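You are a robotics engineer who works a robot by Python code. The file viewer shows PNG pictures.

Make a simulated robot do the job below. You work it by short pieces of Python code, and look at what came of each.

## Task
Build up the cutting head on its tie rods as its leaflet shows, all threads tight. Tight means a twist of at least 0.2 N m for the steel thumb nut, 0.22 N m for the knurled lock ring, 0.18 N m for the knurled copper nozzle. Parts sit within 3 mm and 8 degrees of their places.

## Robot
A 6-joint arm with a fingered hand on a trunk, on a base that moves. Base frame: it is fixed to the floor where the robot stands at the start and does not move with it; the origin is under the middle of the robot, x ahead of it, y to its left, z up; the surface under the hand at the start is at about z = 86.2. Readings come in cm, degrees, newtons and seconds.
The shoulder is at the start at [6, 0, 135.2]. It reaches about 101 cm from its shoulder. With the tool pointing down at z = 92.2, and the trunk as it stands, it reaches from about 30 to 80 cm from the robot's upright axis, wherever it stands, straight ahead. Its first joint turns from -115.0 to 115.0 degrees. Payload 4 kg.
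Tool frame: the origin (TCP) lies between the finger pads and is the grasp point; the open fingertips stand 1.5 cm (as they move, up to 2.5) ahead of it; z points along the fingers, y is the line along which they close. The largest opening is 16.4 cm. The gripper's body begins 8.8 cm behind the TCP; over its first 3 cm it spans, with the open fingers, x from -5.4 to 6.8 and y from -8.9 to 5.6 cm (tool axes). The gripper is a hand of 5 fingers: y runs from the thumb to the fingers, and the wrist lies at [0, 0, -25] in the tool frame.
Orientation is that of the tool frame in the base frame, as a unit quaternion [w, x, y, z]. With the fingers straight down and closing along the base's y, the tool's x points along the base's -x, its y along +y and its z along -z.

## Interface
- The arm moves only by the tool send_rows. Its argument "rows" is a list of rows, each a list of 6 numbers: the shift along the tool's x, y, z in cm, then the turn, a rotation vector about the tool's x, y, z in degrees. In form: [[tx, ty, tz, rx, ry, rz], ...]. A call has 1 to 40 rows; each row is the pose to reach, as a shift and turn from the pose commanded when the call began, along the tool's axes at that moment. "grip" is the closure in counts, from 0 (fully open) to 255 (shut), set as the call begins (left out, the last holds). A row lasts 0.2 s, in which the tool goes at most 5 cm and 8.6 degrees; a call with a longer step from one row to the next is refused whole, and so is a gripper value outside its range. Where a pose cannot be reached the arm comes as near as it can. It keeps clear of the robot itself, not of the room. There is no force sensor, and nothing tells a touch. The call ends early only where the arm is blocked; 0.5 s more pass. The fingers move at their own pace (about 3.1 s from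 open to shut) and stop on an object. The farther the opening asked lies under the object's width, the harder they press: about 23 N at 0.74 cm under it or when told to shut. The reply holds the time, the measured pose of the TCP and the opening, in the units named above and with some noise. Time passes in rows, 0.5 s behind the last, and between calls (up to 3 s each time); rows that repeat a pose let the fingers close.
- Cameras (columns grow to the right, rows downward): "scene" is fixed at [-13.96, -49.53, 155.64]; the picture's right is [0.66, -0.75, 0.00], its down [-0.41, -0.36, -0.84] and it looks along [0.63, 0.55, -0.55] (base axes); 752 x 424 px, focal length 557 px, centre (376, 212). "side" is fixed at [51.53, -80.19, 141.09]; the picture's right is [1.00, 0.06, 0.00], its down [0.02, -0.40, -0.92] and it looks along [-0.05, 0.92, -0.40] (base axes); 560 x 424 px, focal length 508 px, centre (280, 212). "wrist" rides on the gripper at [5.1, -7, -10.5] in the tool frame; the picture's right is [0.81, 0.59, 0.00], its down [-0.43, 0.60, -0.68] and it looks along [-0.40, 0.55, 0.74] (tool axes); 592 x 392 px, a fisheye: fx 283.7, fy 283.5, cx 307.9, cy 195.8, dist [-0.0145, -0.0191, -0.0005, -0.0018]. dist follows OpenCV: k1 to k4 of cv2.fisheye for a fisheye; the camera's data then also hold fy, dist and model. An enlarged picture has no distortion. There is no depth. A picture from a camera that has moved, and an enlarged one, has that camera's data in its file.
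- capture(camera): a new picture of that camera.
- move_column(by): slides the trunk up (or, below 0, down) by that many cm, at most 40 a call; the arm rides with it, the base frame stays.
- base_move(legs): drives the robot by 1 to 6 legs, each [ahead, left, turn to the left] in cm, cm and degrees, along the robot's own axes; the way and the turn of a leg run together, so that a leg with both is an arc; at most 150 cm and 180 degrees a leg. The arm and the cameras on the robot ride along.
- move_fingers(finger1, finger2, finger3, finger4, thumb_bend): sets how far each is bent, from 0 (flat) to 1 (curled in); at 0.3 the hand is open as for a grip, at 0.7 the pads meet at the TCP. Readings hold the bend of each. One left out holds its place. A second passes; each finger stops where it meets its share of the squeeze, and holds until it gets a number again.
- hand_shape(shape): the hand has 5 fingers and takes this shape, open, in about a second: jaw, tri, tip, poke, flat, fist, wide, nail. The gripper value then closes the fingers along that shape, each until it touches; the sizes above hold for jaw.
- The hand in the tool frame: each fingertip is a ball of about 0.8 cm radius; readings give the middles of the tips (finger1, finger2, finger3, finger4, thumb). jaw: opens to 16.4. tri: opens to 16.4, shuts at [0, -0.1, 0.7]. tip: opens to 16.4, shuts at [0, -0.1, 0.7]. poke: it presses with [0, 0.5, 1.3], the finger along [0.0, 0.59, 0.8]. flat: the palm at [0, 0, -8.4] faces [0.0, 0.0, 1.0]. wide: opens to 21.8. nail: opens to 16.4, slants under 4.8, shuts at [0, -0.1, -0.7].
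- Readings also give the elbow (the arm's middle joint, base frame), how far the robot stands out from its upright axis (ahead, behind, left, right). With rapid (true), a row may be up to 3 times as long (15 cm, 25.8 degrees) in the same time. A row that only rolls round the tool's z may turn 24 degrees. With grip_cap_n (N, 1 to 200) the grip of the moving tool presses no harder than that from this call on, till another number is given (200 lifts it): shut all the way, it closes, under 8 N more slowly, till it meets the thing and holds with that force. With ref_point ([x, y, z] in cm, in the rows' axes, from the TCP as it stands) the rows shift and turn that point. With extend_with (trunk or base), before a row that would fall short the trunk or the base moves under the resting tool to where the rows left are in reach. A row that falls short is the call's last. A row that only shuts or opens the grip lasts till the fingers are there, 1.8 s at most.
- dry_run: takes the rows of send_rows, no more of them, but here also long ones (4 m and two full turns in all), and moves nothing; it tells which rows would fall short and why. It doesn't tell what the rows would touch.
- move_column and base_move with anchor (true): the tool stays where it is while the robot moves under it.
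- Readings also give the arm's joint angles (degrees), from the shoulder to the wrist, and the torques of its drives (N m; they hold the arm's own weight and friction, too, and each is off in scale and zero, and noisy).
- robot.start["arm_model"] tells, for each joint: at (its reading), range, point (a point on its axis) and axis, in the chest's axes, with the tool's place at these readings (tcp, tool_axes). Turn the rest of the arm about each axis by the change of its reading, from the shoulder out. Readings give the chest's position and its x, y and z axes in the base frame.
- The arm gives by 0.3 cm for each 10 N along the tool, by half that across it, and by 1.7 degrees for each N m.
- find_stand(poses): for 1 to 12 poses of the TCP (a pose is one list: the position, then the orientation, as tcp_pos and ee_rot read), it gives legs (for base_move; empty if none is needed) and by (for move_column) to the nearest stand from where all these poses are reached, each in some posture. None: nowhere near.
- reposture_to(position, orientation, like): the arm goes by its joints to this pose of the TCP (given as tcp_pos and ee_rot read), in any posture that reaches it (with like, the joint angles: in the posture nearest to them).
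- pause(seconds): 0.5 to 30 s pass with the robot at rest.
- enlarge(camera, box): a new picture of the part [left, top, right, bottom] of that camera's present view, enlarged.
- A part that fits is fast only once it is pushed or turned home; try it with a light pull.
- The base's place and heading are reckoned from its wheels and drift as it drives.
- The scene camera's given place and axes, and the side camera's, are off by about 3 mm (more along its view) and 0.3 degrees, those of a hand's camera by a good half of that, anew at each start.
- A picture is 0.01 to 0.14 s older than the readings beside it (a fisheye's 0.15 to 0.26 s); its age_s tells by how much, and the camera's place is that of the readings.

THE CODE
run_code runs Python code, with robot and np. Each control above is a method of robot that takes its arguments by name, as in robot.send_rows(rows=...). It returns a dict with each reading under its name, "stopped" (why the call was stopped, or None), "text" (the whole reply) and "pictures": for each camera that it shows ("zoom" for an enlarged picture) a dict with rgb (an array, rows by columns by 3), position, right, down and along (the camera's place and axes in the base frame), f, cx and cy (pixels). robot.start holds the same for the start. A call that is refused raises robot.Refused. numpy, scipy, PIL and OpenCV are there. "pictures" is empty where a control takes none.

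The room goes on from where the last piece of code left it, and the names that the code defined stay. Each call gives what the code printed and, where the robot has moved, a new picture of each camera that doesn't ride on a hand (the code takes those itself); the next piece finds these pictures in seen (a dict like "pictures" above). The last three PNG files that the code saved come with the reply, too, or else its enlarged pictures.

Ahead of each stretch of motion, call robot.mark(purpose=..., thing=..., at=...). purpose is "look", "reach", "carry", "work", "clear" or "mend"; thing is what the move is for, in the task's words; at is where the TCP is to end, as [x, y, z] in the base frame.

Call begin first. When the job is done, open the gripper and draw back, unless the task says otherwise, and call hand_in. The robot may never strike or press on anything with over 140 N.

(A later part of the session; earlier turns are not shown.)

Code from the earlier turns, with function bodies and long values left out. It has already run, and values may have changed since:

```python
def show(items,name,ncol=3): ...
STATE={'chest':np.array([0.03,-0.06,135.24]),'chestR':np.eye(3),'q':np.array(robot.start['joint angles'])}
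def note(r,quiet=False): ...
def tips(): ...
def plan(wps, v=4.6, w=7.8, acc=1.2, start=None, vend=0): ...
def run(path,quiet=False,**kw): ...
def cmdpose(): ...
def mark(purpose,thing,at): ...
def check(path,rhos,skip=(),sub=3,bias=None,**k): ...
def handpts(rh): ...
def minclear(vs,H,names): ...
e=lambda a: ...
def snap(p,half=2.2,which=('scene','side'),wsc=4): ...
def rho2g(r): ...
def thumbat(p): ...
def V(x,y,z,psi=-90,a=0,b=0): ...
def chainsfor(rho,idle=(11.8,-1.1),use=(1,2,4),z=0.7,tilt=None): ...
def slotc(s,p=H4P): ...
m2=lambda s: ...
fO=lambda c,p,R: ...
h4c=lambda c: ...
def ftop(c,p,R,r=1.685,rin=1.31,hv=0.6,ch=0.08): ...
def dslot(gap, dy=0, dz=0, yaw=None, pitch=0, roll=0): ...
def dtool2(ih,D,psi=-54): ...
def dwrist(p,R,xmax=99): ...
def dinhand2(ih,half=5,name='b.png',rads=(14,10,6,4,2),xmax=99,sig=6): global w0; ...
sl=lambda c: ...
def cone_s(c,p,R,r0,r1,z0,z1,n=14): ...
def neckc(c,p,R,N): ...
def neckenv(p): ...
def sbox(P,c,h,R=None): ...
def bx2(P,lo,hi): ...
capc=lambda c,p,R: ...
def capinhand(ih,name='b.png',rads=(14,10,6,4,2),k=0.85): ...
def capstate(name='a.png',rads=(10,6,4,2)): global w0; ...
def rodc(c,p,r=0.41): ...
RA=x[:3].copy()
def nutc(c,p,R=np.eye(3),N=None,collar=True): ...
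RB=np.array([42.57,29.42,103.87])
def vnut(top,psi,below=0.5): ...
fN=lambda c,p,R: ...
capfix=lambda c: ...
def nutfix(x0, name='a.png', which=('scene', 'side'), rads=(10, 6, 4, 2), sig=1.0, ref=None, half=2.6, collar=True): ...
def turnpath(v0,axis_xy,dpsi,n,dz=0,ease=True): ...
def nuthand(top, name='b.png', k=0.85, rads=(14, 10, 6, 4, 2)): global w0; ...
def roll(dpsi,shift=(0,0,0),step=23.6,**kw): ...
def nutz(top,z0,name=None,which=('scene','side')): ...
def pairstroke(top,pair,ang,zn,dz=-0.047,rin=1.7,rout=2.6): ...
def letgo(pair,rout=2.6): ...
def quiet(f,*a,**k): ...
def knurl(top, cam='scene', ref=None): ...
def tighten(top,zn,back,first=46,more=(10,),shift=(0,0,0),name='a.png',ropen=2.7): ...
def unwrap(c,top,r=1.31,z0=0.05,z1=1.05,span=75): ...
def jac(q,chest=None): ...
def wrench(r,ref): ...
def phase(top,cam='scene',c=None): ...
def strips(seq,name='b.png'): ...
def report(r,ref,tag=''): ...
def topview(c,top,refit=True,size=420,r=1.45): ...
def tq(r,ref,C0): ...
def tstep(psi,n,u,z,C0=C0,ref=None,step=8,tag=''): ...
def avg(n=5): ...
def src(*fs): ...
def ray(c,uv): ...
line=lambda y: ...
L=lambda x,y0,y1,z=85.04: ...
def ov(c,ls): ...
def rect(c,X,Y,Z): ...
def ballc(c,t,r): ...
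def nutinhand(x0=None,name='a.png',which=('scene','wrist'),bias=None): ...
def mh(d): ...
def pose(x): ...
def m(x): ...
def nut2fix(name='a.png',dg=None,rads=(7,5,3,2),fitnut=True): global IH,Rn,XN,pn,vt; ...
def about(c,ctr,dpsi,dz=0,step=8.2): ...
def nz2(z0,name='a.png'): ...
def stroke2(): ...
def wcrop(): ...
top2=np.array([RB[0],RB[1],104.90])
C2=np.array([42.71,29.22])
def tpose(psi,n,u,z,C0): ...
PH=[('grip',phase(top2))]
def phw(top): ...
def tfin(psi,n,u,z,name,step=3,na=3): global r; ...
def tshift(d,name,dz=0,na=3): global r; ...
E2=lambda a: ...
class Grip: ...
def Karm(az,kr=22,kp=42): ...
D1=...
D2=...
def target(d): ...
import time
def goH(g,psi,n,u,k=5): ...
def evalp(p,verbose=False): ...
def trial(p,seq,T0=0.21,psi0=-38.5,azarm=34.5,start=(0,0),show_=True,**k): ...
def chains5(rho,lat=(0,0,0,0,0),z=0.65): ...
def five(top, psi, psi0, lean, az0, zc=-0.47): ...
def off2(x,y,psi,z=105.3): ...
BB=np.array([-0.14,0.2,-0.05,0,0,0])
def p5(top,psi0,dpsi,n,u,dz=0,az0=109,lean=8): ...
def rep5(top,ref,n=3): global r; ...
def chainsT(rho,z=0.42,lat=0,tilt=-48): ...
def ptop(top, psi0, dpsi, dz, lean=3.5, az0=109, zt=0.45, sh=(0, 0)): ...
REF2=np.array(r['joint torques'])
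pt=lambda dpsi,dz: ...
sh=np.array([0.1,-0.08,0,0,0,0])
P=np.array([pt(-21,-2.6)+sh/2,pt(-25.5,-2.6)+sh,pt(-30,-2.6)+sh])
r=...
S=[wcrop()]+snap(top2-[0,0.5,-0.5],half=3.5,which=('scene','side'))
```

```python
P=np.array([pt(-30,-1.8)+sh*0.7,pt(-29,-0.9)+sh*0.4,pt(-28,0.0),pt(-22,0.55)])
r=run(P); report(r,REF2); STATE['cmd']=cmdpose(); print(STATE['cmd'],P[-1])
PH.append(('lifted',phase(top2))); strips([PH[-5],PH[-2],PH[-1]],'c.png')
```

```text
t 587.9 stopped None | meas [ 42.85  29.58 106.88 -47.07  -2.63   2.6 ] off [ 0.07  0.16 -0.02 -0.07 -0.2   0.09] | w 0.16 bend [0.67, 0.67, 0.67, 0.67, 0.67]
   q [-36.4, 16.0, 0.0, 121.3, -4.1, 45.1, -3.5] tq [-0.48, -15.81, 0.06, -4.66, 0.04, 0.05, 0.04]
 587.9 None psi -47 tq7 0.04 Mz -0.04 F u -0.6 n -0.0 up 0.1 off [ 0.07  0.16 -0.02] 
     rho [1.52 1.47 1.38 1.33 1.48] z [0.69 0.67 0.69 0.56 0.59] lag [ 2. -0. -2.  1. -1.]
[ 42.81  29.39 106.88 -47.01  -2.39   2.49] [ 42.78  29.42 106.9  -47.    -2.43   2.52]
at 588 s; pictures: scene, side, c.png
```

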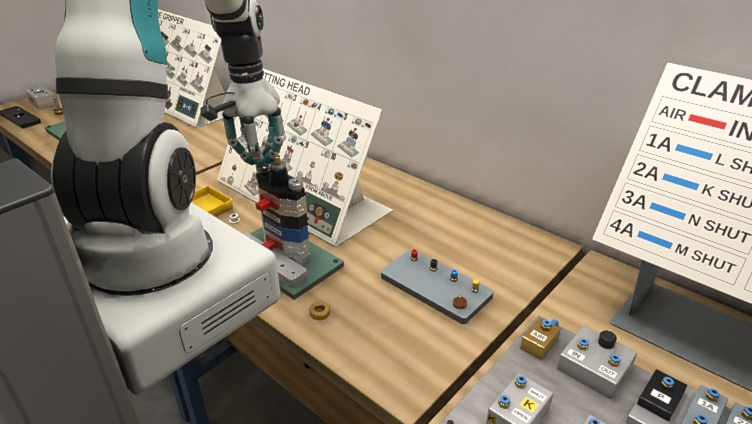

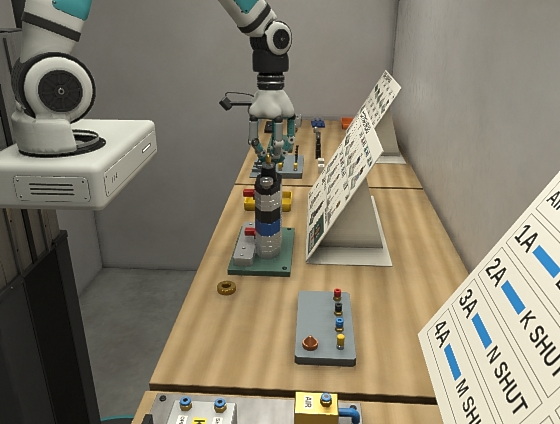

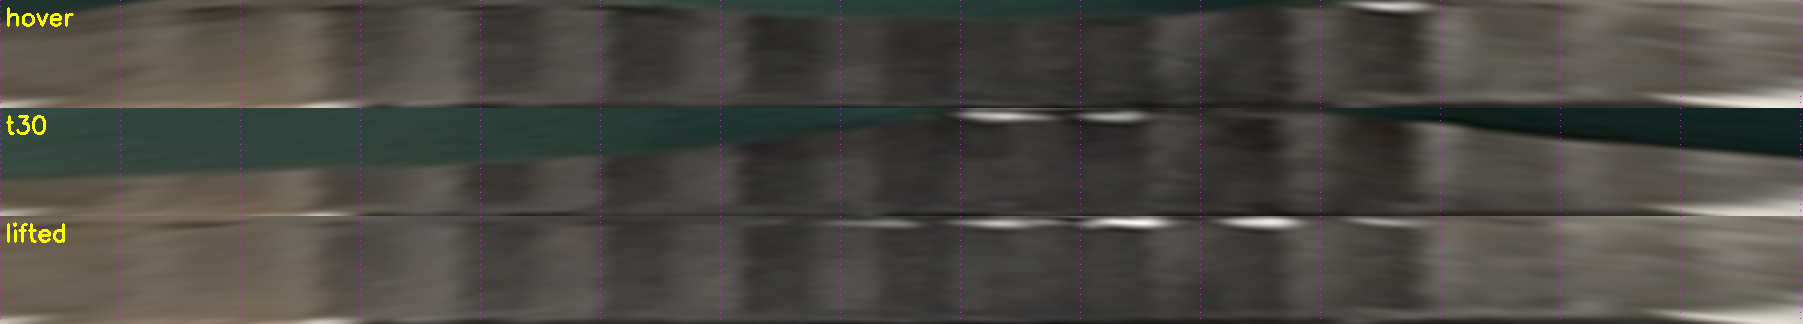

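```python
class BG:
    AZ=np.array([198,126,54,-18,270.])
    def __init__(s,p,azarm,cmd,psi,T0,share,its=70):
        B=len(p['mu']); s.p={k:np.asarray(v,float)[:,None] for k,v in p.items()}; q=s.p; s.B=B; s.its=its
        s.er=np.exp(1j*np.radians(azarm)); s.share=share; s.act=share>0; s.kl=np.where(np.arange(5)==4,q['klt'],q['kl'])
        s.cmd=np.broadcast_to(np.asarray(cmd,complex),(B,)).copy()[:,None]; s.psi=np.broadcast_to(np.asarray(psi,float),(B,)).copy()[:,None]; s.T0=np.broadcast_to(np.asarray(T0,float),(B,))[:,None]
        s.H=s.cmd.copy(); ee=np.exp(1j*np.radians(s.AZ+s.psi)); b=(ee.conj()*s.H).real
        s.rho=-b+np.sqrt(np.maximum(b*b-abs(s.H)**2+q['r0']**2,0)); s.a=s.rho.copy(); s.d=np.zeros((B,5)); s.s=np.zeros((B,5)); s.th=np.zeros((B,1)); s.phi=np.angle(s.H+ee*s.rho); s.peak=np.zeros(B)
        for k in range(1,5): s.share=share*k/4; s.step(s.cmd,s.psi)
    def step(s,cmd,psi):
        q=s.p; dpsi=np.radians(psi-s.psi); s.psi=psi; s.cmd=cmd; ee=np.exp(1j*np.radians(s.AZ+psi)); th0=s.th.copy(); e0=np.exp(-1j*s.phi)
        H,rho,d,th=s.H.copy(),s.rho.copy(),s.d.copy(),s.th.copy(); vH=0*H; vr=0*rho; vd=0*d; vt=0*th; gl=260+1.5*s.kl
        for it in range(s.its):
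            P=H+ee*(rho+1j*d); r=abs(P); nr=P/r; N=np.maximum(q['kp']*(q['r0']-r),0)*s.act
            sl=s.s-(np.angle(P*e0)*q['r0']+(th-th0)*1.33-dpsi*q['rb']); T=np.clip(q['kt']*sl,-q['mu']*N,q['mu']*N)
            f=nr*(N+1j*T); fl=f*ee.conj(); w=(cmd-H)/s.er; F=(q['kr']*w.real+1j*q['kq']*w.imag)*s.er
            res=T.sum(1,keepdims=True)*1.33-(s.T0+q['slope']*np.degrees(th))*100; res=np.where((th<=th0)&(res<0),0,res)
            vH=0.8*vH+(F+f.sum(1,keepdims=True))/800; vr=0.8*vr+(fl.real-q['kf']*(rho-s.a))/300; vd=0.8*vd+(fl.imag-s.kl*d)/gl; vt=0.8*vt+res/1500
            H=H+vH; rho=rho+vr; d=d+vd; th=np.maximum(th+vt,th0)
            s.a=np.maximum(s.a-np.clip(s.share-N,0,8)*0.0012+np.clip(N-s.share*q['over'],0,8)*0.0012,-1.0)
        s.H,s.rho,s.d,s.th=H,rho,d,th; s.s=T/q['kt']; s.phi=np.angle(P); s.N,s.T,s.F=N,T,F
        s.M=T.sum(1)*0.0133; s.tq7=s.M+(H.conj()*F).imag[:,0]/100; s.peak=np.maximum(s.peak,s.M)
    def go(s,psi,n,u,k=5):
        f=lambda x:np.broadcast_to(np.asarray(x,float),(s.B,))[:,None]; psi,n,u=f(psi),f(n),f(u)
        c0,p0=s.cmd.copy(),s.psi.copy(); c1=(n+1j*u)*np.exp(1j*np.radians(psi+90))
        for t in np.arange(1,k+1)/k: s.step(c0+(c1-c0)*t,p0+(psi-p0)*t)
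        en=np.exp(-1j*np.radians(psi+90)); h=s.H*en; F=s.F*en
        return np.c_[h.real,h.imag,F.real,F.imag,s.rho[:,[1,2,4]],s.d[:,[1,2]],s.tq7,np.degrees(s.th)]
D3=[(-53,.9,0,.18,-.06,12.3,4.2,1.82,1.57,1.8,20,14,.2,4.0)]
NAMES=['mu','kl','klt','kf','kt','St','Sf','S14','over','slope','T01','T02','kr','kq','rb']
LO=np.array([.2,4,20,15,25,10,5,3,1.05,.003,.10,.0,15,20,0.1]); HI=np.array([1.0,16,200,45,120,26,16,12,2.2,.015,.22,.16,30,55,0.8])
def pdict(X):
    p={k:X[:,i] for i,k in enumerate(NAMES)}; B=len(X); p['kp']=np.full(B,130.); p['r0']=np.full(B,1.92); return p
def shares(p,five=False): z=p['S14']*(1 if five else 0); return np.c_[z,p['Sf'],p['Sf'],z,p['St']]
def cost(X,verbose=False):
    p=pdict(X); C=0
    sets=((D1,22,-73,p['T01'],False),(D2[:5],34.5,-38.5,p['T02']-26*p['slope'],False),(D3,38,-29,p['T02']+14.8*p['slope'],True))
    for j,(D,az,psi,T0,fv) in enumerate(sets):
        g=BG(p,az,0,psi,T0,shares(p,fv))
        for i,dd in enumerate(D):
            t=target(dd); o=g.go(*dd[:3],k=6 if i==0 else 4); th=o[:,10]-(31.5 if j==1 else 0)
            res=np.c_[(o[:,:2]-t[:2])/0.15,(o[:,2:4]-t[2:4])/3,(o[:,4:9]-t[4:9])/0.17,(o[:,9]-t[9])/0.03,(th-t[10])/(1.5 if (j,i)!=(1,0) else 4)]
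            C=C+np.log1p(np.nan_to_num(res,nan=30)**2).sum(1)
            if verbose: print(o[0].round(2),'N',g.N[0].round(0),'T',g.T[0].round(1),'M %.2f'%g.M[0]); print(t.round(2))
    return C
rng=np.random.default_rng(0); t0=time.time()
X=LO+(HI-LO)*rng.random((1200,len(LO))); C=cost(X); print(np.sort(C)[:8].round(1),time.time()-t0)
POP=[X[np.argsort(C)[:120]],np.sort(C)[:120]]
```

```text
[102.9 106.1 108.4 119.5 119.9 120.6 121.2 121.7] 6.4322755336761475
at 588 s; pictures: none, as the robot has not moved
```

```python
t0=time.time()
for it in range(14):
    Xe,Ce=POP; i,j,k=rng.integers(0,len(Xe),(3,1200)); X=Xe[(i*rng.random(1200)).astype(int)]+rng.uniform(0.2,0.8,(1200,1))*(Xe[j]-Xe[k])*(rng.random((1200,len(LO)))<0.8); X=np.clip(X,LO,HI)
    C=cost(X); X=np.vstack([X,Xe]); C=np.r_[C,Ce]; o=np.argsort(C)[:120]; POP=[X[o],C[o]]
print(POP[1][[0,10,60,119]],time.time()-t0)
for k,m,sd in zip(NAMES,POP[0].mean(0),POP[0].std(0)): print(k,round(m,4),round(sd,4),end=' | ')
print(); cost(POP[0][:1],True)
```

```text
[68.93 68.99 69.04 69.07] 98.94651246070862
mu 0.9862 0.0069 | kl 14.8663 0.1205 | klt 20.0332 0.0402 | kf 18.0534 0.5462 | kt 25.0564 0.0882 | St 20.9227 0.1572 | Sf 11.481 0.0941 | S14 5.1522 0.377 | over 1.5166 0.0093 | slope 0.0078 0.0001 | T01 0.1541 0.0014 | T02 0.0526 0.0009 | kr 18.2254 0.1325 | kq 29.8811 0.2979 | rb 0.5443 0.0057 | 
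[ 0.08 -0.08  5.32 -2.83  1.8   1.7   1.79  0.37  0.32  0.11  0.  ] N [ 0. 11. 11.  0. 23.] T [0.  4.  3.  0.  0.9] M 0.10
[ 0.05 -0.17  3.5   2.3   1.82  1.68  1.69  0.39  0.36  0.06  0.  ]
[ 0.19  0.06  8.89 -0.17  1.57  1.6   1.83  0.58  0.45  0.17  2.5 ] N [ 0. 11. 11.  0. 26.] T [0.  5.8 3.1 0.  4.2] M 0.17
[ 0.13  0.13  8.4  -3.1   1.45  1.58  1.85  0.65  0.54  0.18  3.75]
[ 0.36  0.08 13.05  0.6   1.4   1.42  1.91  0.76  0.51  0.2   6.42] N [ 0. 11. 11.  0. 29.] T [0.  8.  3.2 0.  4.2] M 0.20
[ 0.37 -0.06 14.5  -2.6   1.37  1.4   1.87  0.85  0.65  0.2   6.9 ]
[ 0.4   0.31 14.29  6.08  1.16  1.41  1.93  0.76  0.49  0.2   8.89] N [ 0. 11. 12.  0. 31.] T [0.  7.4 1.4 0.  8.1] M 0.22
[ 0.48  0.82 15.6  -5.5   0.75  1.38  1.87  0.47  0.53  0.05  8.6 ]
[ 0.74  0.17 17.69  4.65  1.03  0.99  2.14  0.93  0.51  0.23 10.67] N [ 0. 11. 10.  0. 33.] T [ 0.  10.8  1.9  0.   4.6] M 0.23
[  0.7    0.8   27.4  -10.4    0.68   0.95   2.15   0.9    0.64   0.08  10.4 ]
[ 0.17  0.04  6.99  0.4   1.67  1.7   1.9   0.2   0.08  0.05 25.75] N [ 0. 11. 11.  0. 24.] T [ 0.   2.2 -0.1  0.   1.7] M 0.05
[ 0.17 -0.02  6.9   3.5   1.68  1.67  1.8   0.27  0.09  0.15 -5.5 ]
[ 0.38  0.03 11.8  -0.03  1.5   1.49  2.05  0.45  0.19  0.1  31.85] N [ 0. 11. 11.  0. 28.] T [0.  5.2 0.2 0.  1.9] M 0.10
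[ 0.39  0.12 10.9  -3.    1.4   1.67  2.13  0.38  0.18  0.11  0.  ]
[ 0.61  0.05 17.08  1.16  1.27  1.25  2.19  0.69  0.27  0.13 36.44] N [ 0. 11. 11.  0. 32.] T [0.  8.2 0.  0.  1.9] M 0.13
[ 0.63  0.07 16.   -1.    1.31  1.38  2.33  0.58  0.29  0.15  4.3 ]
[ 0.74  0.2  17.7   4.69  1.06  1.16  2.32  0.73  0.22  0.15 38.45] N [ 0. 11. 11.  0. 32.] T [ 0.   8.3 -1.9  0.   4.8] M 0.15
[ 0.72  0.23 16.6   4.    1.13  1.38  2.4   0.34  0.19  0.2   8.1 ]
[ 1.    0.33 19.03  7.76  0.77  0.93  2.58  0.82  0.13  0.18 40.58] N [ 0. 11. 11.  0. 32.] T [ 0.   9.7 -4.4  0.   7.2] M 0.17
[ 1.    0.82 21.3  -5.    0.38  1.09  2.59  0.18 -0.11 -0.02  9.3 ]
[ 0.15 -0.03 13.42  0.62  1.7   1.66  1.85  0.4   0.29  0.21  4.57] N [ 7. 11. 11.  6. 24.] T [5.1 4.2 2.2 2.1 1.7] M 0.20
[ 0.18 -0.06 12.3   4.2   1.71  1.52  1.8   0.62  0.38  0.2   4.  ]
at 588 s; pictures: none, as the robot has not moved
```

```python
LO=np.array([.15,5,120,18,80,12,6,3,1.2,.003,.10,.0,15,20,0.4]); HI=np.array([0.7,20,200,45,120,26,16,12,2.5,.015,.22,.16,30,50,0.8])
t0=time.time(); X=LO+(HI-LO)*rng.random((2400,len(LO))); C=cost(X); o=np.argsort(C)[:150]; POP=[X[o],C[o]]
for it in range(11):
    Xe,Ce=POP; i,j,k=rng.integers(0,len(Xe),(3,1200)); X=Xe[(i*rng.random(1200)).astype(int)]+rng.uniform(0.2,0.9,(1200,1))*(Xe[j]-Xe[k])*(rng.random((1200,len(LO)))<0.8); X=np.clip(X,LO,HI)
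    C=cost(X); X=np.vstack([X,Xe]); C=np.r_[C,Ce]; o=np.argsort(C)[:150]; POP=[X[o],C[o]]
print(POP[1][[0,10,60,119]],time.time()-t0)
for k,m,sd in zip(NAMES,POP[0].mean(0),POP[0].std(0)): print(k,round(m,4),round(sd,4),end=' | ')
print(); cost(POP[0][:1],True)
```

```text
[78.87 79.62 80.77 81.38] 60.173381328582764
mu 0.4345 0.0098 | kl 5.1554 0.2046 | klt 189.4705 10.3022 | kf 29.2722 3.1307 | kt 89.9731 6.0078 | St 12.2314 0.2441 | Sf 6.3945 0.2115 | S14 3.9479 0.5287 | over 2.3896 0.0476 | slope 0.0044 0.0006 | T01 0.1355 0.0045 | T02 0.0932 0.0141 | kr 21.5147 0.6067 | kq 30.8642 1.5678 | rb 0.7704 0.0197 | 
[ 0.09 -0.25  5.    2.28  1.91  1.63  1.87  0.58  0.48  0.12  0.  ] N [ 0.  7.  6.  0. 15.] T [0.  1.8 1.4 0.  4.6] M 0.10
[ 0.05 -0.17  3.5   2.3   1.82  1.68  1.69  0.39  0.36  0.06  0.  ]
[ 0.19 -0.09  9.05  4.42  1.68  1.56  1.97  0.77  0.56  0.16  2.61] N [ 0.  6.  7.  0. 18.] T [0.  2.2 0.7 0.  7.7] M 0.14
[ 0.13  0.13  8.4  -3.1   1.45  1.58  1.85  0.65  0.54  0.18  3.75]
[ 0.36 -0.08 13.33  5.27  1.53  1.4   2.1   0.88  0.56  0.19  7.97] N [ 0.  6.  6.  0. 22.] T [0.  2.6 0.6 0.  9.3] M 0.17
[ 0.37 -0.06 14.5  -2.6   1.37  1.4   1.87  0.85  0.65  0.2   6.9 ]
[ 0.51  0.65 13.95  0.12  0.94  1.46  2.15  0.53  0.3  -0.    7.97] N [ 0.  4.  7.  0. 20.] T [ 0.   0.9 -2.9  0.   8.7] M 0.09
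[ 0.48  0.82 15.6  -5.5   0.75  1.38  1.87  0.47  0.53  0.05  8.6 ]
[ 0.76  0.73 20.11 -6.44  0.6   0.82  2.33  0.74  0.55 -0.07  7.97] N [ 0.  6.  5.  0. 25.] T [ 0.   1.  -2.   0.  10.5] M 0.13
[  0.7    0.8   27.4  -10.4    0.68   0.95   2.15   0.9    0.64   0.08  10.4 ]
[ 0.18 -0.06  7.57  3.67  1.76  1.69  1.97  0.28  0.08  0.08 23.54] N [ 0.  6.  6.  0. 17.] T [ 0.   1.  -0.1  0.   4.2] M 0.07
[ 0.17 -0.02  6.9   3.5   1.68  1.67  1.8   0.27  0.09  0.15 -5.5 ]
[ 0.37 -0.13 12.53  5.08  1.63  1.48  2.12  0.55  0.14  0.14 32.17] N [ 0.  6.  6.  0. 22.] T [ 0.   2.1 -0.1  0.   5.7] M 0.10
[ 0.39  0.12 10.9  -3.    1.4   1.67  2.13  0.38  0.18  0.11  0.  ]
[ 0.61 -0.2  17.18  8.7   1.49  1.23  2.3   0.5   0.17  0.22 39.7 ] N [ 0.  6.  6.  0. 27.] T [ 0.   2.6 -0.3  0.   7.6] M 0.13
[ 0.63  0.07 16.   -1.    1.31  1.38  2.33  0.58  0.29  0.15  4.3 ]
[ 0.71 -0.08 18.73 12.96  1.34  1.23  2.4   0.39 -0.04  0.27 48.1 ] N [ 0.  6.  7.  0. 29.] T [ 0.   2.3 -1.4  0.  11.4] M 0.16
[ 0.72  0.23 16.6   4.    1.13  1.38  2.4   0.34  0.19  0.2   8.1 ]
[ 0.96  0.69 23.64  1.11  0.72  0.98  2.53  0.01  0.21 -0.02 50.16] N [ 0.  2.  3.  0. 26.] T [ 0.  -0.2 -1.3  0.  11.2] M 0.13
[ 1.    0.82 21.3  -5.    0.38  1.09  2.59  0.18 -0.11 -0.02  9.3 ]
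[ 0.18 -0.13 14.92  4.11  1.77  1.61  1.95  0.59  0.38  0.17  3.1 ] N [ 9.  6.  6.  5. 19.] T [ 0.8  1.8  0.7 -0.2  8. ] M 0.15
[ 0.18 -0.06 12.3   4.2   1.71  1.52  1.8   0.62  0.38  0.2   4.  ]
at 588 s; pictures: none, as the robot has not moved
```

```python
NAMES=['mu','kl','klt','kf','kt','St','Sf','S14','over','slope','T01','T02','kr','kq','rb','mut']
_init=BG.__init__
def pdict(X):
    p={k:X[:,i] for i,k in enumerate(NAMES)}; B=len(X); p['kp']=np.full(B,130.); p['r0']=np.full(B,1.92); return p
def step(s,cmd,psi):
    q=s.p; dpsi=np.radians(psi-s.psi); s.psi=psi; s.cmd=cmd; ee=np.exp(1j*np.radians(s.AZ+psi)); th0=s.th.copy(); e0=np.exp(-1j*s.phi); mu=np.where(np.arange(5)==4,q['mut'],q['mu'])
    H,rho,d,th=s.H.copy(),s.rho.copy(),s.d.copy(),s.th.copy(); vH=0*H; vr=0*rho; vd=0*d; vt=0*th; gl=260+1.5*s.kl
    for it in range(s.its):
        P=H+ee*(rho+1j*d); r=abs(P); nr=P/r; N=np.maximum(q['kp']*(q['r0']-r),0)*s.act
        sl=s.s-(np.angle(P*e0)*q['r0']+(th-th0)*1.33-dpsi*q['rb']); T=np.clip(q['kt']*sl,-mu*N,mu*N)
        f=nr*(N+1j*T); fl=f*ee.conj(); w=(cmd-H)/s.er; F=(q['kr']*w.real+1j*q['kq']*w.imag)*s.er
        res=T.sum(1,keepdims=True)*1.33-(s.T0+q['slope']*np.degrees(th))*100; res=np.where((th<=th0)&(res<0),0,res)
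        vH=0.8*vH+(F+f.sum(1,keepdims=True))/800; vr=0.8*vr+(fl.real-q['kf']*(rho-s.a))/300; vd=0.8*vd+(fl.imag-s.kl*d)/gl; vt=0.8*vt+res/1500
        H=H+vH; rho=rho+vr; d=d+vd; th=np.maximum(th+vt,th0)
        s.a=np.maximum(s.a-np.clip(s.share-N,0,8)*0.0012+np.clip(N-s.share*q['over'],0,8)*0.0012,-1.0)
    s.H,s.rho,s.d,s.th=H,rho,d,th; s.s=T/q['kt']; s.phi=np.angle(P); s.N,s.T,s.F=N,T,F
    s.M=T.sum(1)*0.0133; s.tq7=s.M+(H.conj()*F).imag[:,0]/100; s.peak=np.maximum(s.peak,s.M)
BG.step=step
LO=np.array([.15,5,120,18,80,10,5,3,1.2,.003,.10,.0,15,20,0.4,0.08]); HI=np.array([1.2,25,200,55,120,26,16,12,2.8,.015,.22,.16,30,50,0.8,0.7])
t0=time.time(); X=LO+(HI-LO)*rng.random((2400,len(LO))); C=cost(X); o=np.argsort(C)[:200]; POP=[X[o],C[o]]
for it in range(16):
    Xe,Ce=POP; i,j,k=rng.integers(0,len(Xe),(3,1200)); X=Xe[(i*rng.random(1200)).astype(int)]+rng.uniform(0.2,0.9,(1200,1))*(Xe[j]-Xe[k])*(rng.random((1200,len(LO)))<0.8); X=np.clip(X,LO,HI)
    C=cost(X); X=np.vstack([X,Xe]); C=np.r_[C,Ce]; o=np.argsort(C)[:200]; POP=[X[o],C[o]]
print(POP[1][[0,10,60,119]],time.time()-t0)
for k,m,sd in zip(NAMES,POP[0].mean(0),POP[0].std(0)): print(k,round(m,4),round(sd,4),end=' | ')
print(); cost(POP[0][:1],True)
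```

```text
[64.06 64.3  64.47 64.55] 70.25297951698303
mu 1.1363 0.0313 | kl 9.494 0.3778 | klt 193.2992 7.5059 | kf 23.4666 1.3995 | kt 95.3308 9.3048 | St 10.4932 0.2065 | Sf 5.3741 0.177 | S14 3.8748 0.4214 | over 2.1944 0.0487 | slope 0.0061 0.0003 | T01 0.1673 0.0022 | T02 0.1582 0.0016 | kr 17.6263 0.5119 | kq 32.8336 0.791 | rb 0.4537 0.0208 | mut 0.444 0.009 | 
[ 0.07 -0.17  5.04 -0.64  1.88  1.69  1.87  0.54  0.46  0.19  1.55] N [ 0.  6.  5.  0. 13.] T [0.  4.  3.4 0.  5.9] M 0.18
[ 0.05 -0.17  3.5   2.3   1.82  1.68  1.69  0.39  0.36  0.06  0.  ]
[ 0.17  0.13 10.06 -2.61  1.54  1.67  1.97  0.69  0.52  0.18  4.04] N [ 0.  5.  6.  0. 15.] T [0.  5.2 2.8 0.  6.5] M 0.19
[ 0.13  0.13  8.4  -3.1   1.45  1.58  1.85  0.65  0.54  0.18  3.75]
[ 0.34  0.24 14.73 -3.75  1.31  1.5   2.12  0.74  0.53  0.17  7.39] N [ 0.  5.  5.  0. 18.] T [0.  5.7 2.9 0.  7.8] M 0.22
[ 0.37 -0.06 14.5  -2.6   1.37  1.4   1.87  0.85  0.65  0.2   6.9 ]
[ 0.52  0.81 14.16 -4.28  0.75  1.53  2.11  0.56  0.2  -0.02  7.39] N [ 0.  4.  6.  0. 17.] T [ 0.   3.9 -2.2  0.   7.4] M 0.12
[ 0.48  0.82 15.6  -5.5   0.75  1.38  1.87  0.47  0.53  0.05  8.6 ]
[ 0.73  0.76 21.38 -7.4   0.53  1.21  2.31  0.84  0.26 -0.03  7.39] N [ 0.  6.  5.  0. 21.] T [ 0.   6.2 -1.3  0.   9.4] M 0.19
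[  0.7    0.8   27.4  -10.4    0.68   0.95   2.15   0.9    0.64   0.08  10.4 ]
[ 0.15 -0.03  6.9   2.48  1.76  1.71  1.96  0.39  0.23  0.15 23.98] N [ 0.  5.  6.  0. 15.] T [0.  3.  1.4 0.  6.5] M 0.14
[ 0.17 -0.02  6.9   3.5   1.68  1.67  1.8   0.27  0.09  0.15 -5.5 ]
[ 0.32 -0.07 12.39  1.76  1.61  1.52  2.09  0.67  0.34  0.22 33.52] N [ 0.  5.  5.  0. 18.] T [0.  5.3 2.  0.  8. ] M 0.20
[ 0.39  0.12 10.9  -3.    1.4   1.67  2.13  0.38  0.18  0.11  0.  ]
[ 0.59 -0.11 16.51  4.31  1.46  1.21  2.32  0.61  0.43  0.29 39.82] N [ 0.  5.  5.  0. 23.] T [ 0.   5.5  2.4  0.  10.4] M 0.24
[ 0.63  0.07 16.   -1.    1.31  1.38  2.33  0.58  0.29  0.15  4.3 ]
[ 0.73  0.28 18.43  2.33  1.1   1.24  2.46  0.53  0.19  0.15 39.82] N [ 0.  5.  6.  0. 23.] T [ 0.   4.3 -0.9  0.  10.3] M 0.18
[ 0.72  0.23 16.6   4.    1.13  1.38  2.4   0.34  0.19  0.2   8.1 ]
[ 1.02  0.68 21.   -0.35  0.6   1.16  2.62  0.53 -0.13 -0.02 39.82] N [ 0.  4.  5.  0. 23.] T [ 0.   4.  -4.9  0.  10.4] M 0.13
[ 1.    0.82 21.3  -5.    0.38  1.09  2.59  0.18 -0.11 -0.02  9.3 ]
[ 0.15 -0.06 13.05  1.62  1.73  1.66  1.95  0.59  0.43  0.28  3.78] N [ 5.  5.  5.  4. 15.] T [4.4 4.5 2.8 2.1 6.6] M 0.27
[ 0.18 -0.06 12.3   4.2   1.71  1.52  1.8   0.62  0.38  0.2   4.  ]
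at 588 s; pictures: none, as the robot has not moved
```

```python
vs=V(C2[0],C2[1]+0.05,107.6,-36)
for rho in (2,3,4,5,6,7,8,9):
    H=handpts(chains5(rho)); print(rho,minclear([vs+BB],H,['neck']),minclear([vs+BB],H,['nutA','nutB','leaflet']))
c=STATE['cmd']; r=run([c+(vs-c)*0.5,vs],quiet=True)
r=robot.hand_shape(shape='jaw'); note(r); print(tips())
```

```text
2 (1.07, 'neck', 'f4') (1.3, 'nutB', 'f4')
3 (0.78, 'neck', 'f4') (1.78, 'nutB', 'f4')
4 (0.64, 'neck', 'f4') (2.5, 'nutB', 'f4')
5 (0.83, 'neck', 'f4') (3.34, 'nutB', 'f4')
6 (1.31, 'neck', 'f4') (4.21, 'nutA', 'thumb')
7 (1.98, 'neck', 'f4') (4.0, 'nutA', 'thumb')
8 (2.73, 'neck', 'f4') (3.94, 'nutA', 'thumb')
9 (3.52, 'neck', 'f4') (4.05, 'nutA', 'thumb')
t 590.3 stopped None | meas [ 42.63  29.31 107.56 -36.     0.22   0.07] off [-0.08  0.04 -0.04 -0.    0.22  0.07] | w 15.21 bend [0.32, 0.32, 0.33, 0.32, 0.33]
   q [-34.5, 13.6, 0.0, 123.2, 0.3, 43.3, -19.6] tq [-0.09, -14.7, 0.13, -4.97, 0.26, 0.05, -0.01]
[[   8.57    8.55    8.4     8.51    8.52]
 [ -18.29   54.14  125.7  -162.5   -89.93]
 [   0.74    0.79    0.87    0.8     0.8 ]]
at 590 s; pictures: scene, side
```

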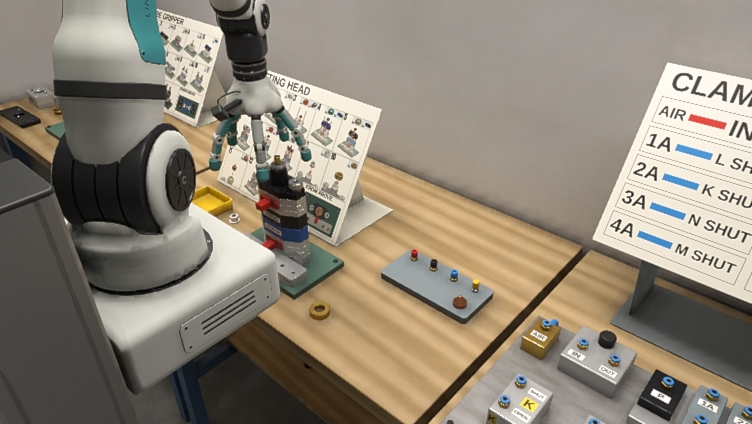

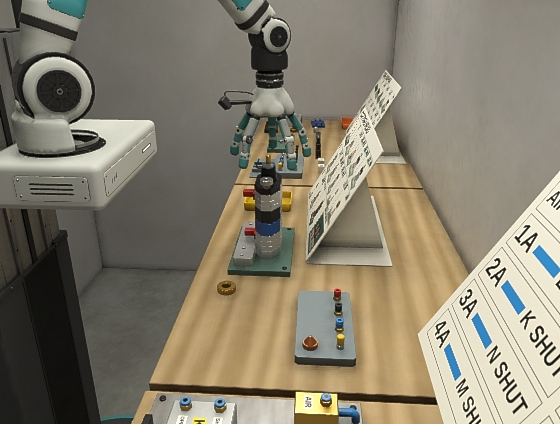

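```python
def p5(top,psi0,dpsi,n,u,dz=0,az0=100,lean=8,zc=-0.58):
    v=five(top,psi0+dpsi,psi0,lean,az0,zc=zc)-BB; v[:3]+=n*e(v[3]+90)+u*e(v[3]+180)+[0,0,dz]; return v
c=STATE['cmd']; a=p5(top2,-29,-7,0,0,2.3); b=p5(top2,-29,-5,0,0,0.8); g=p5(top2,-29,0,0,0,0)
P=np.array([c+(a-c)*k/11 for k in range(1,12)]+[a+(b-a)*k/3 for k in (1,2,3)]+[b+(g-b)*k/2 for k in (1,2)])
q=check(P[10:],chains5(2.45),top=3,skip=('rod2',))
r=run(P,grip=rho2g(2.45),grip_cap_n=200); print(tips())
r,T,Pm,Fi=avg(2); REF2=np.array(r['joint torques']); REF2[6]=0; off=nuthand(top2)
```

```text
rows 6 | every row is in reach
 clear: [(0.19, 'neck', 'thumb', 18), (0.3, 'nutB', 'f2', 18), (0.69, 'stack', 'f1', 18)]
 q end [-39.  19.   0. 121. -10.  44. -15.] min [-39.  14.   0. 120. -10.  43. -19.] max [-35.  19.   0. 123.   0.  48.  -9.] ik err 0.00
t 594.5 stopped None | meas [ 42.72  29.28 105.17 -28.91  -4.97   6.42] off [ 0.03 -0.03  0.16  0.09  0.06  0.2 ] | w 3.34 bend [0.63, 0.62, 0.62, 0.62, 0.62]
   q [-38.7, 18.8, 0.0, 121.0, -10.1, 44.6, -14.7] tq [-0.38, -17.11, 0.26, -4.94, 0.03, 0.15, 0.02]
[[   2.44    2.46    2.35    2.39    2.38]
 [ -16.43   54.11  125.99 -162.25  -90.24]
 [   0.6     0.71    0.73    0.68    0.56]]
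tq7 [-0.01  0.  ]
  hand axis - nut [-0.13  0.05] | meas [ 42.71  29.28 105.18] true-meas [-0.27  0.19]
at 596 s; pictures: scene, side, b.png
```

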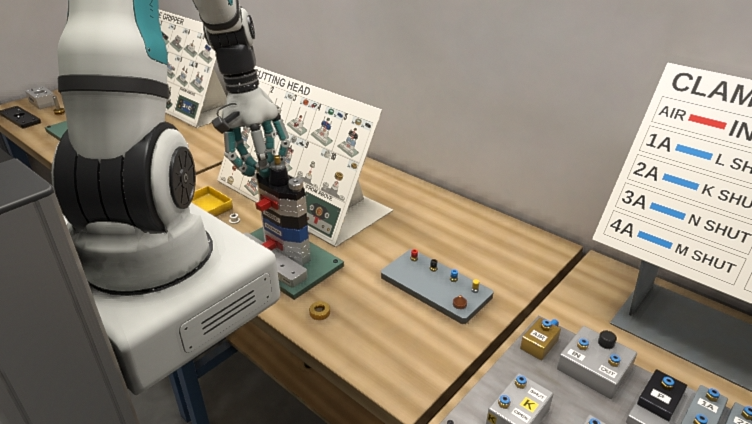

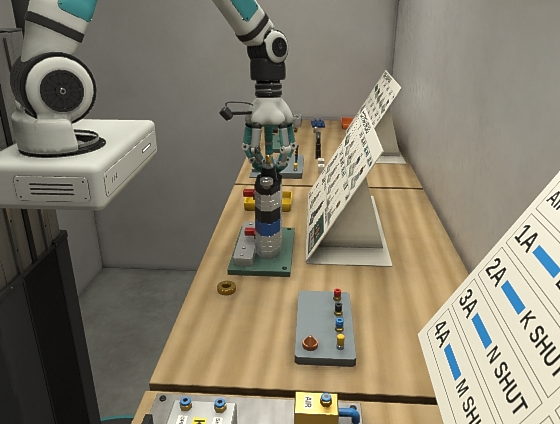

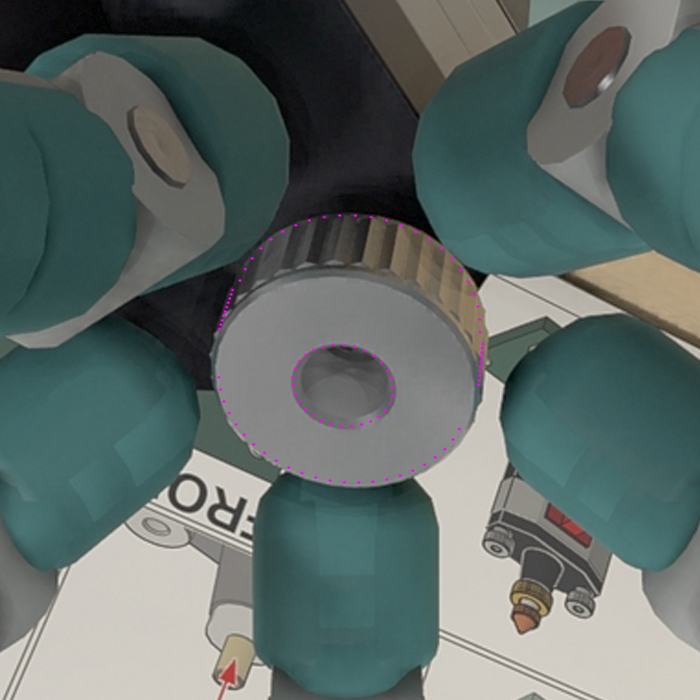

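```python
g=p5(top2,-29,0,0,0,-0.05)
r=run([g]*10,grip=255,quiet=True); report(r,REF2,'grip'); print(r['grip_width'],r['bend']); S=[wcrop()]
P=np.array([p5(top2,-29,-5,0.1,0,-0.05),p5(top2,-29,-10.5,0.2,0,-0.05),p5(top2,-29,-16,0.3,0,-0.05)])
r=run(P,quiet=True); report(r,REF2); rep5(top2,REF2,3); S.append(wcrop()); show(S,'b.png')
```

```text
grip 598.5 None psi -29 tq7 0.04 Mz -0.02 F u -1.2 n -1.2 up 2.7 off [-0.01  0.1  -0.19] 
     rho [1.75 1.75 1.79 1.88 1.86] z [0.65 0.56 0.63 0.6  0.56] lag [-1.  0.  4.  2.  1.]
2.21 [0.66, 0.66, 0.65, 0.65, 0.64]
 599.6 None psi -45 tq7 0.08 Mz -0.07 F u -2.5 n 3.3 up 2.9 off [-0.11 -0.17 -0.09] 
     rho [1.84 1.67 1.62 1.68 1.89] z [0.63 0.58 0.62 0.64 0.61] lag [11. 13.  1.  6.  0.]
tq7 [0.16 0.22 0.28]
 601.1 None psi -45 tq7 0.22 Mz -0.21 F u -2.3 n 3.2 up 2.3 off [-0.12 -0.15 -0.09] 
     rho [1.78 1.63 1.62 1.76 1.89] z [0.66 0.51 0.63 0.6  0.61] lag [ 7.  9. -0.  1.  0.]
  hand off [0.09 0.06] torque 0.222
at 601 s; pictures: scene, side, b.png
```

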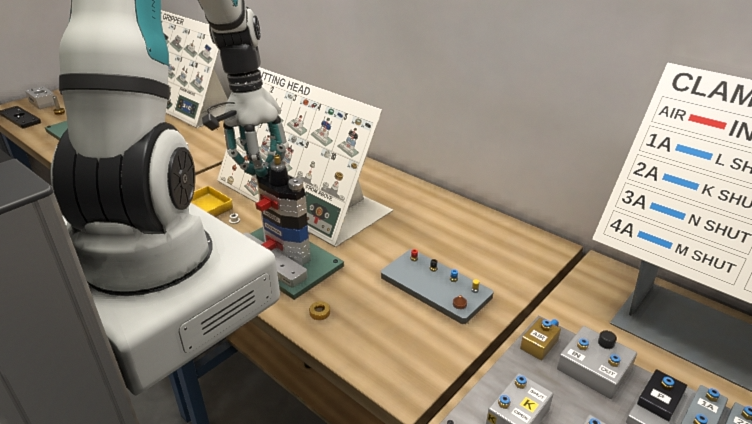

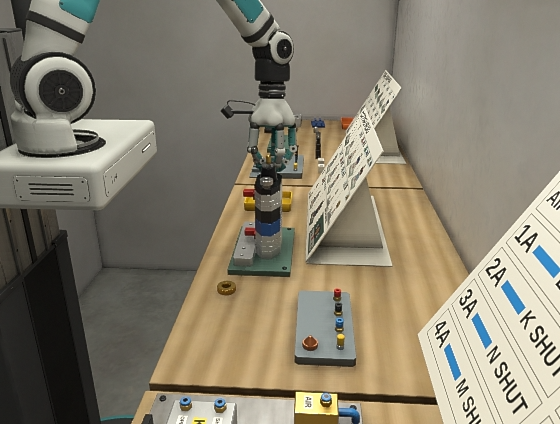

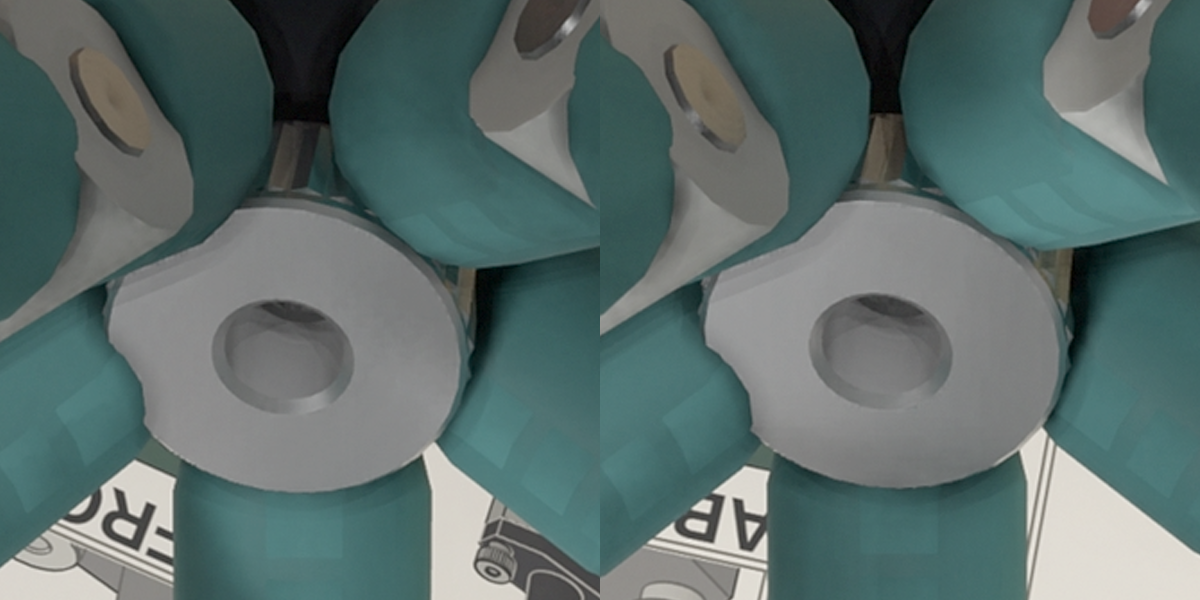

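```python
PH.append(('jaw16',phase(top2)))
for i in range(5):
    r=robot.pause(seconds=0.5); note(r,True); report(r,REF2)
PH.append(('jaw16b',phase(top2))); strips(PH[-3:],'c.png'); S.append(wcrop()); show(S[-2:],'b.png')
```

```text
601.6 None psi -45 tq7 0.28 Mz -0.27 F u -3.5 n 3.2 up 2.3 off [-0.13 -0.14 -0.09] 
     rho [1.73 1.67 1.67 1.82 1.89] z [0.63 0.59 0.64 0.56 0.61] lag [ 4.  2. -6. -4.  0.]
 602.1 None psi -45 tq7 -0.16 Mz 0.04 F u 9.0 n 6.0 up -11.2 off [ 0.1  -0.31  0.55] 
     rho [0.45 0.85 1.27 1.4  1.07] z [-0.31 -0.65 -0.39  0.16  0.1 ] lag [ -81. -108.  -81.  -43.   -2.]
 602.6 None psi -45 tq7 -0.08 Mz 0.01 F u 7.0 n 3.3 up -19.8 off [ 0.09 -0.05  0.93] 
     rho [0.4  0.85 0.95 1.79 1.15] z [0.12 0.1  0.22 0.66 0.43] lag [-15. -63. -54. -15.  -4.]
 603.1 None psi -45 tq7 0.05 Mz -0.13 F u 6.5 n 2.4 up -30.3 off [ 0.22 -0.06  1.3 ] 
     rho [0.35 0.67 1.1  2.44 1.16] z [0.57 0.54 0.56 0.82 0.81] lag [  2. -88. -64.  -2.   0.]
 603.6 None psi -45 tq7 0.05 Mz -0.10 F u -0.8 n 6.9 up -30.5 off [0.07 0.08 1.48] 
     rho [0.19 1.24 1.1  2.17 0.84] z [0.61 0.61 0.68 0.72 0.75] lag [-120. -102.  -88.  -13.   -2.]
at 604 s; pictures: scene, side, c.png, b.png
```

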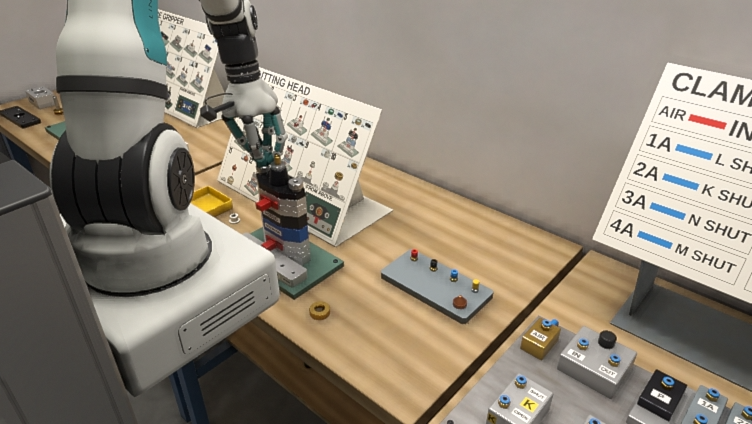

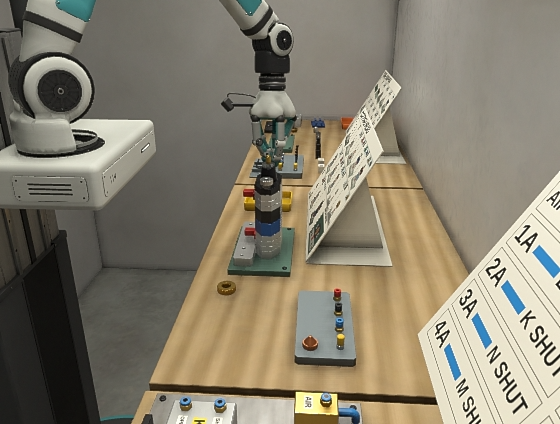

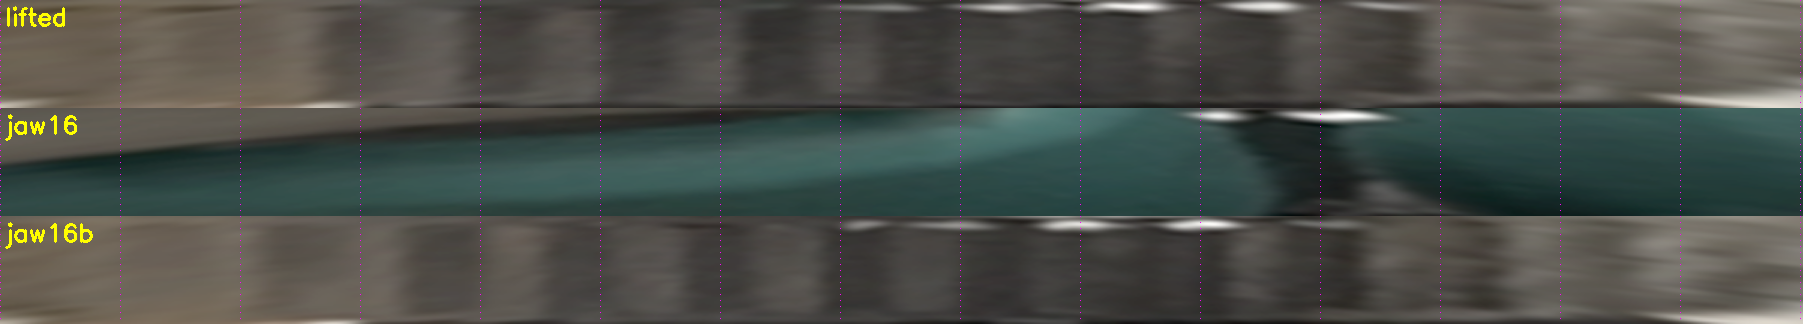

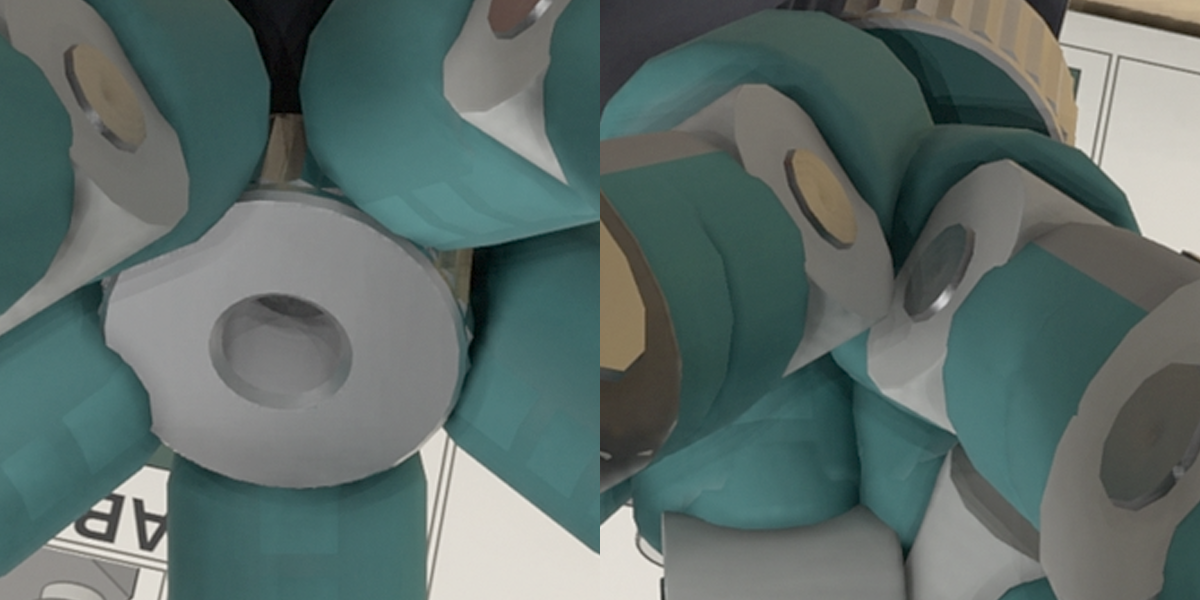

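```python
top1=np.array([RA[0],RA[1],104.90])
BB1=np.array([-0.05,0.2,-0.05,0,0,0])
def p5(top,psi0,dpsi,n,u,dz=0,az0=280,lean=6,zc=-0.6,B=None):
    v=five(top,psi0+dpsi,psi0,lean,az0,zc=zc)-(BB1 if B is None else B); v[:3]+=n*e(v[3]+90)+u*e(v[3]+180)+[0,0,dz]; return v
c=STATE['cmd'].copy()
mark('clear','second steel thumb nut',[RB[0],RB[1],107.6])
P=np.array([c+[0,0,1.2,0,0,0],c+[0,0,2.0,2,0,0],c+[0,0,2.6,6,0,0],c+[0,0,2.9,8,0,0]])
r=run(P,grip=rho2g(2.5)); print(tips()); cp=cmdpose(); print(cp,STATE['cmd']); STATE['cmd']=cp
PH.append(('off',phase(top2))); strips([PH[-4],PH[-2],PH[-1]],'c.png')
```

```text
t 604.9 stopped None | meas [ 42.97  29.61 107.95 -37.2   -5.21   6.48] off [ 0.04  0.09  0.09 -0.2  -0.17  0.26] | w 3.39 bend [0.62, 0.62, 0.62, 0.62, 0.62]
   q [-38.5, 16.6, 0.0, 118.8, -8.5, 49.9, -8.4] tq [-0.15, -16.35, 0.3, -4.85, 0.21, 0.25, -0.01]
[[   2.49    2.46    2.49    2.51    2.52]
 [ -14.87   53.92  126.5  -161.64  -88.86]
 [   0.68    0.71    0.55    0.71    0.61]]
[ 42.93  29.51 107.88 -37.    -5.06   6.21] [ 42.93  29.52 107.86 -37.    -5.03   6.22]
at 605 s; pictures: scene, side, c.png
```

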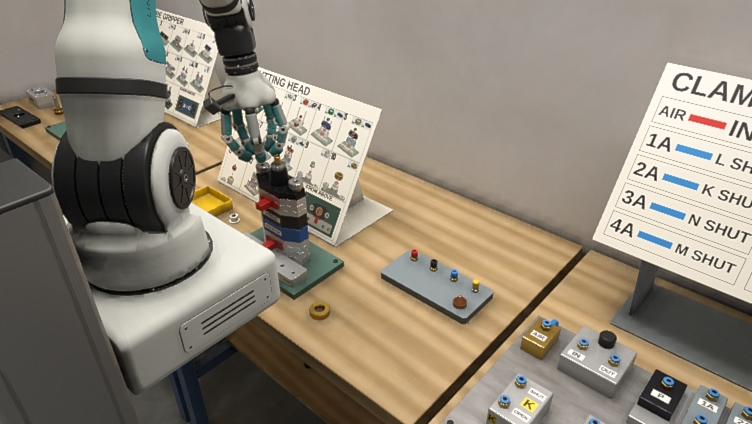

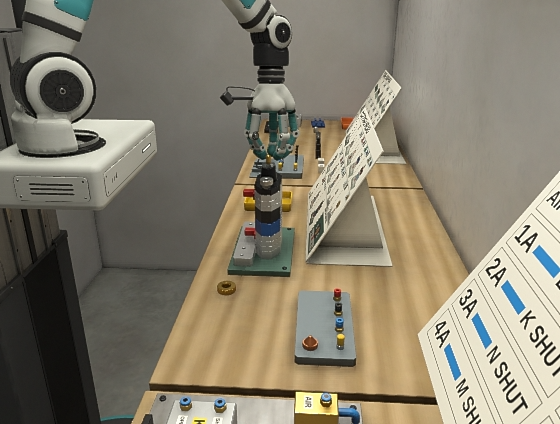

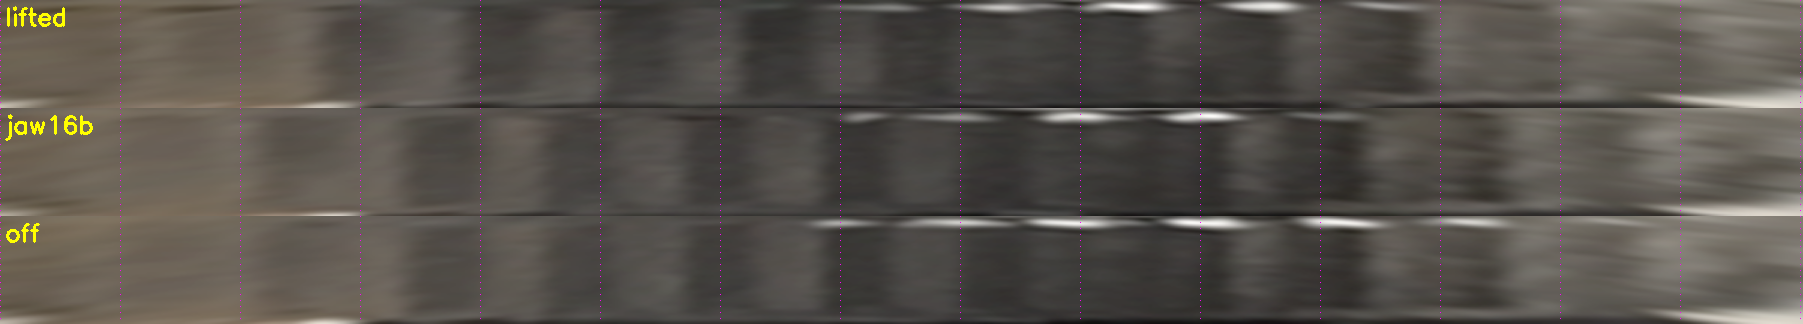

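```python
STATE['bias']=BB1.copy(); c=STATE['cmd']
g=p5(top1,-65,0,0,0); a=p5(top1,-65,-7,0,0,5.8); b=p5(top1,-65,-6,0,0,1.3)
path=plan([(c+[0,-0.3,3.0,-6,0,0],1.5,1.6),(a,1.5,2.6),(b,0.5,1.6),(g,0,0.7)],acc=0.8)
q=check(path,chains5(2.5),top=5,skip=('rod1',))
mark('reach','steel thumb nut',g)
PH1=[('before',phase(top1))]; PS1=[('before',phase(top1,'side'))]
r=run(path); print(tips())
r,T,Pm,Fi=avg(2); REF1=np.array(r['joint torques']); REF1[6]=0; off=nuthand(top1)
```

```text
rows 18 | every row is in reach
 clear: [(0.08, 'neck', 'f2', 54), (0.36, 'nutA', 'f4', 54), (0.7, 'stack', 'f3', 54), (1.56, 'nutB', 'f1', 0), (2.9, 'rod2', 'f1', 0)]
 q end [-19.  10.   0. 133.  10.  36. -15.] min [-39.   3.   0. 118.  -8.  36. -15.] max [-19.  17.   0. 133.  10.  53.  -4.] ik err 0.00
t 608.7 stopped None | meas [ 42.62  19.59 104.97 -65.22   5.61  -1.31] off [ 0.04  0.03 -0.03 -0.22 -0.19  0.24] | w 3.38 bend [0.62, 0.62, 0.62, 0.62, 0.62]
   q [-18.8, 10.6, 0.0, 133.0, 9.9, 36.1, -14.0] tq [-0.51, -13.49, -0.01, -4.17, 0.33, 0.15, -0.04]
[[   2.53    2.46    2.49    2.51    2.52]
 [ -17.93   53.92  126.5  -161.64  -88.86]
 [   0.7     0.71    0.55    0.71    0.61]]
tq7 [-0.06 -0.01]
  hand axis - nut [-0.04  0.03] | meas [ 42.61  19.61 105.  ] true-meas [-0.13  0.26]
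at 610 s; pictures: scene, side, b.png
```

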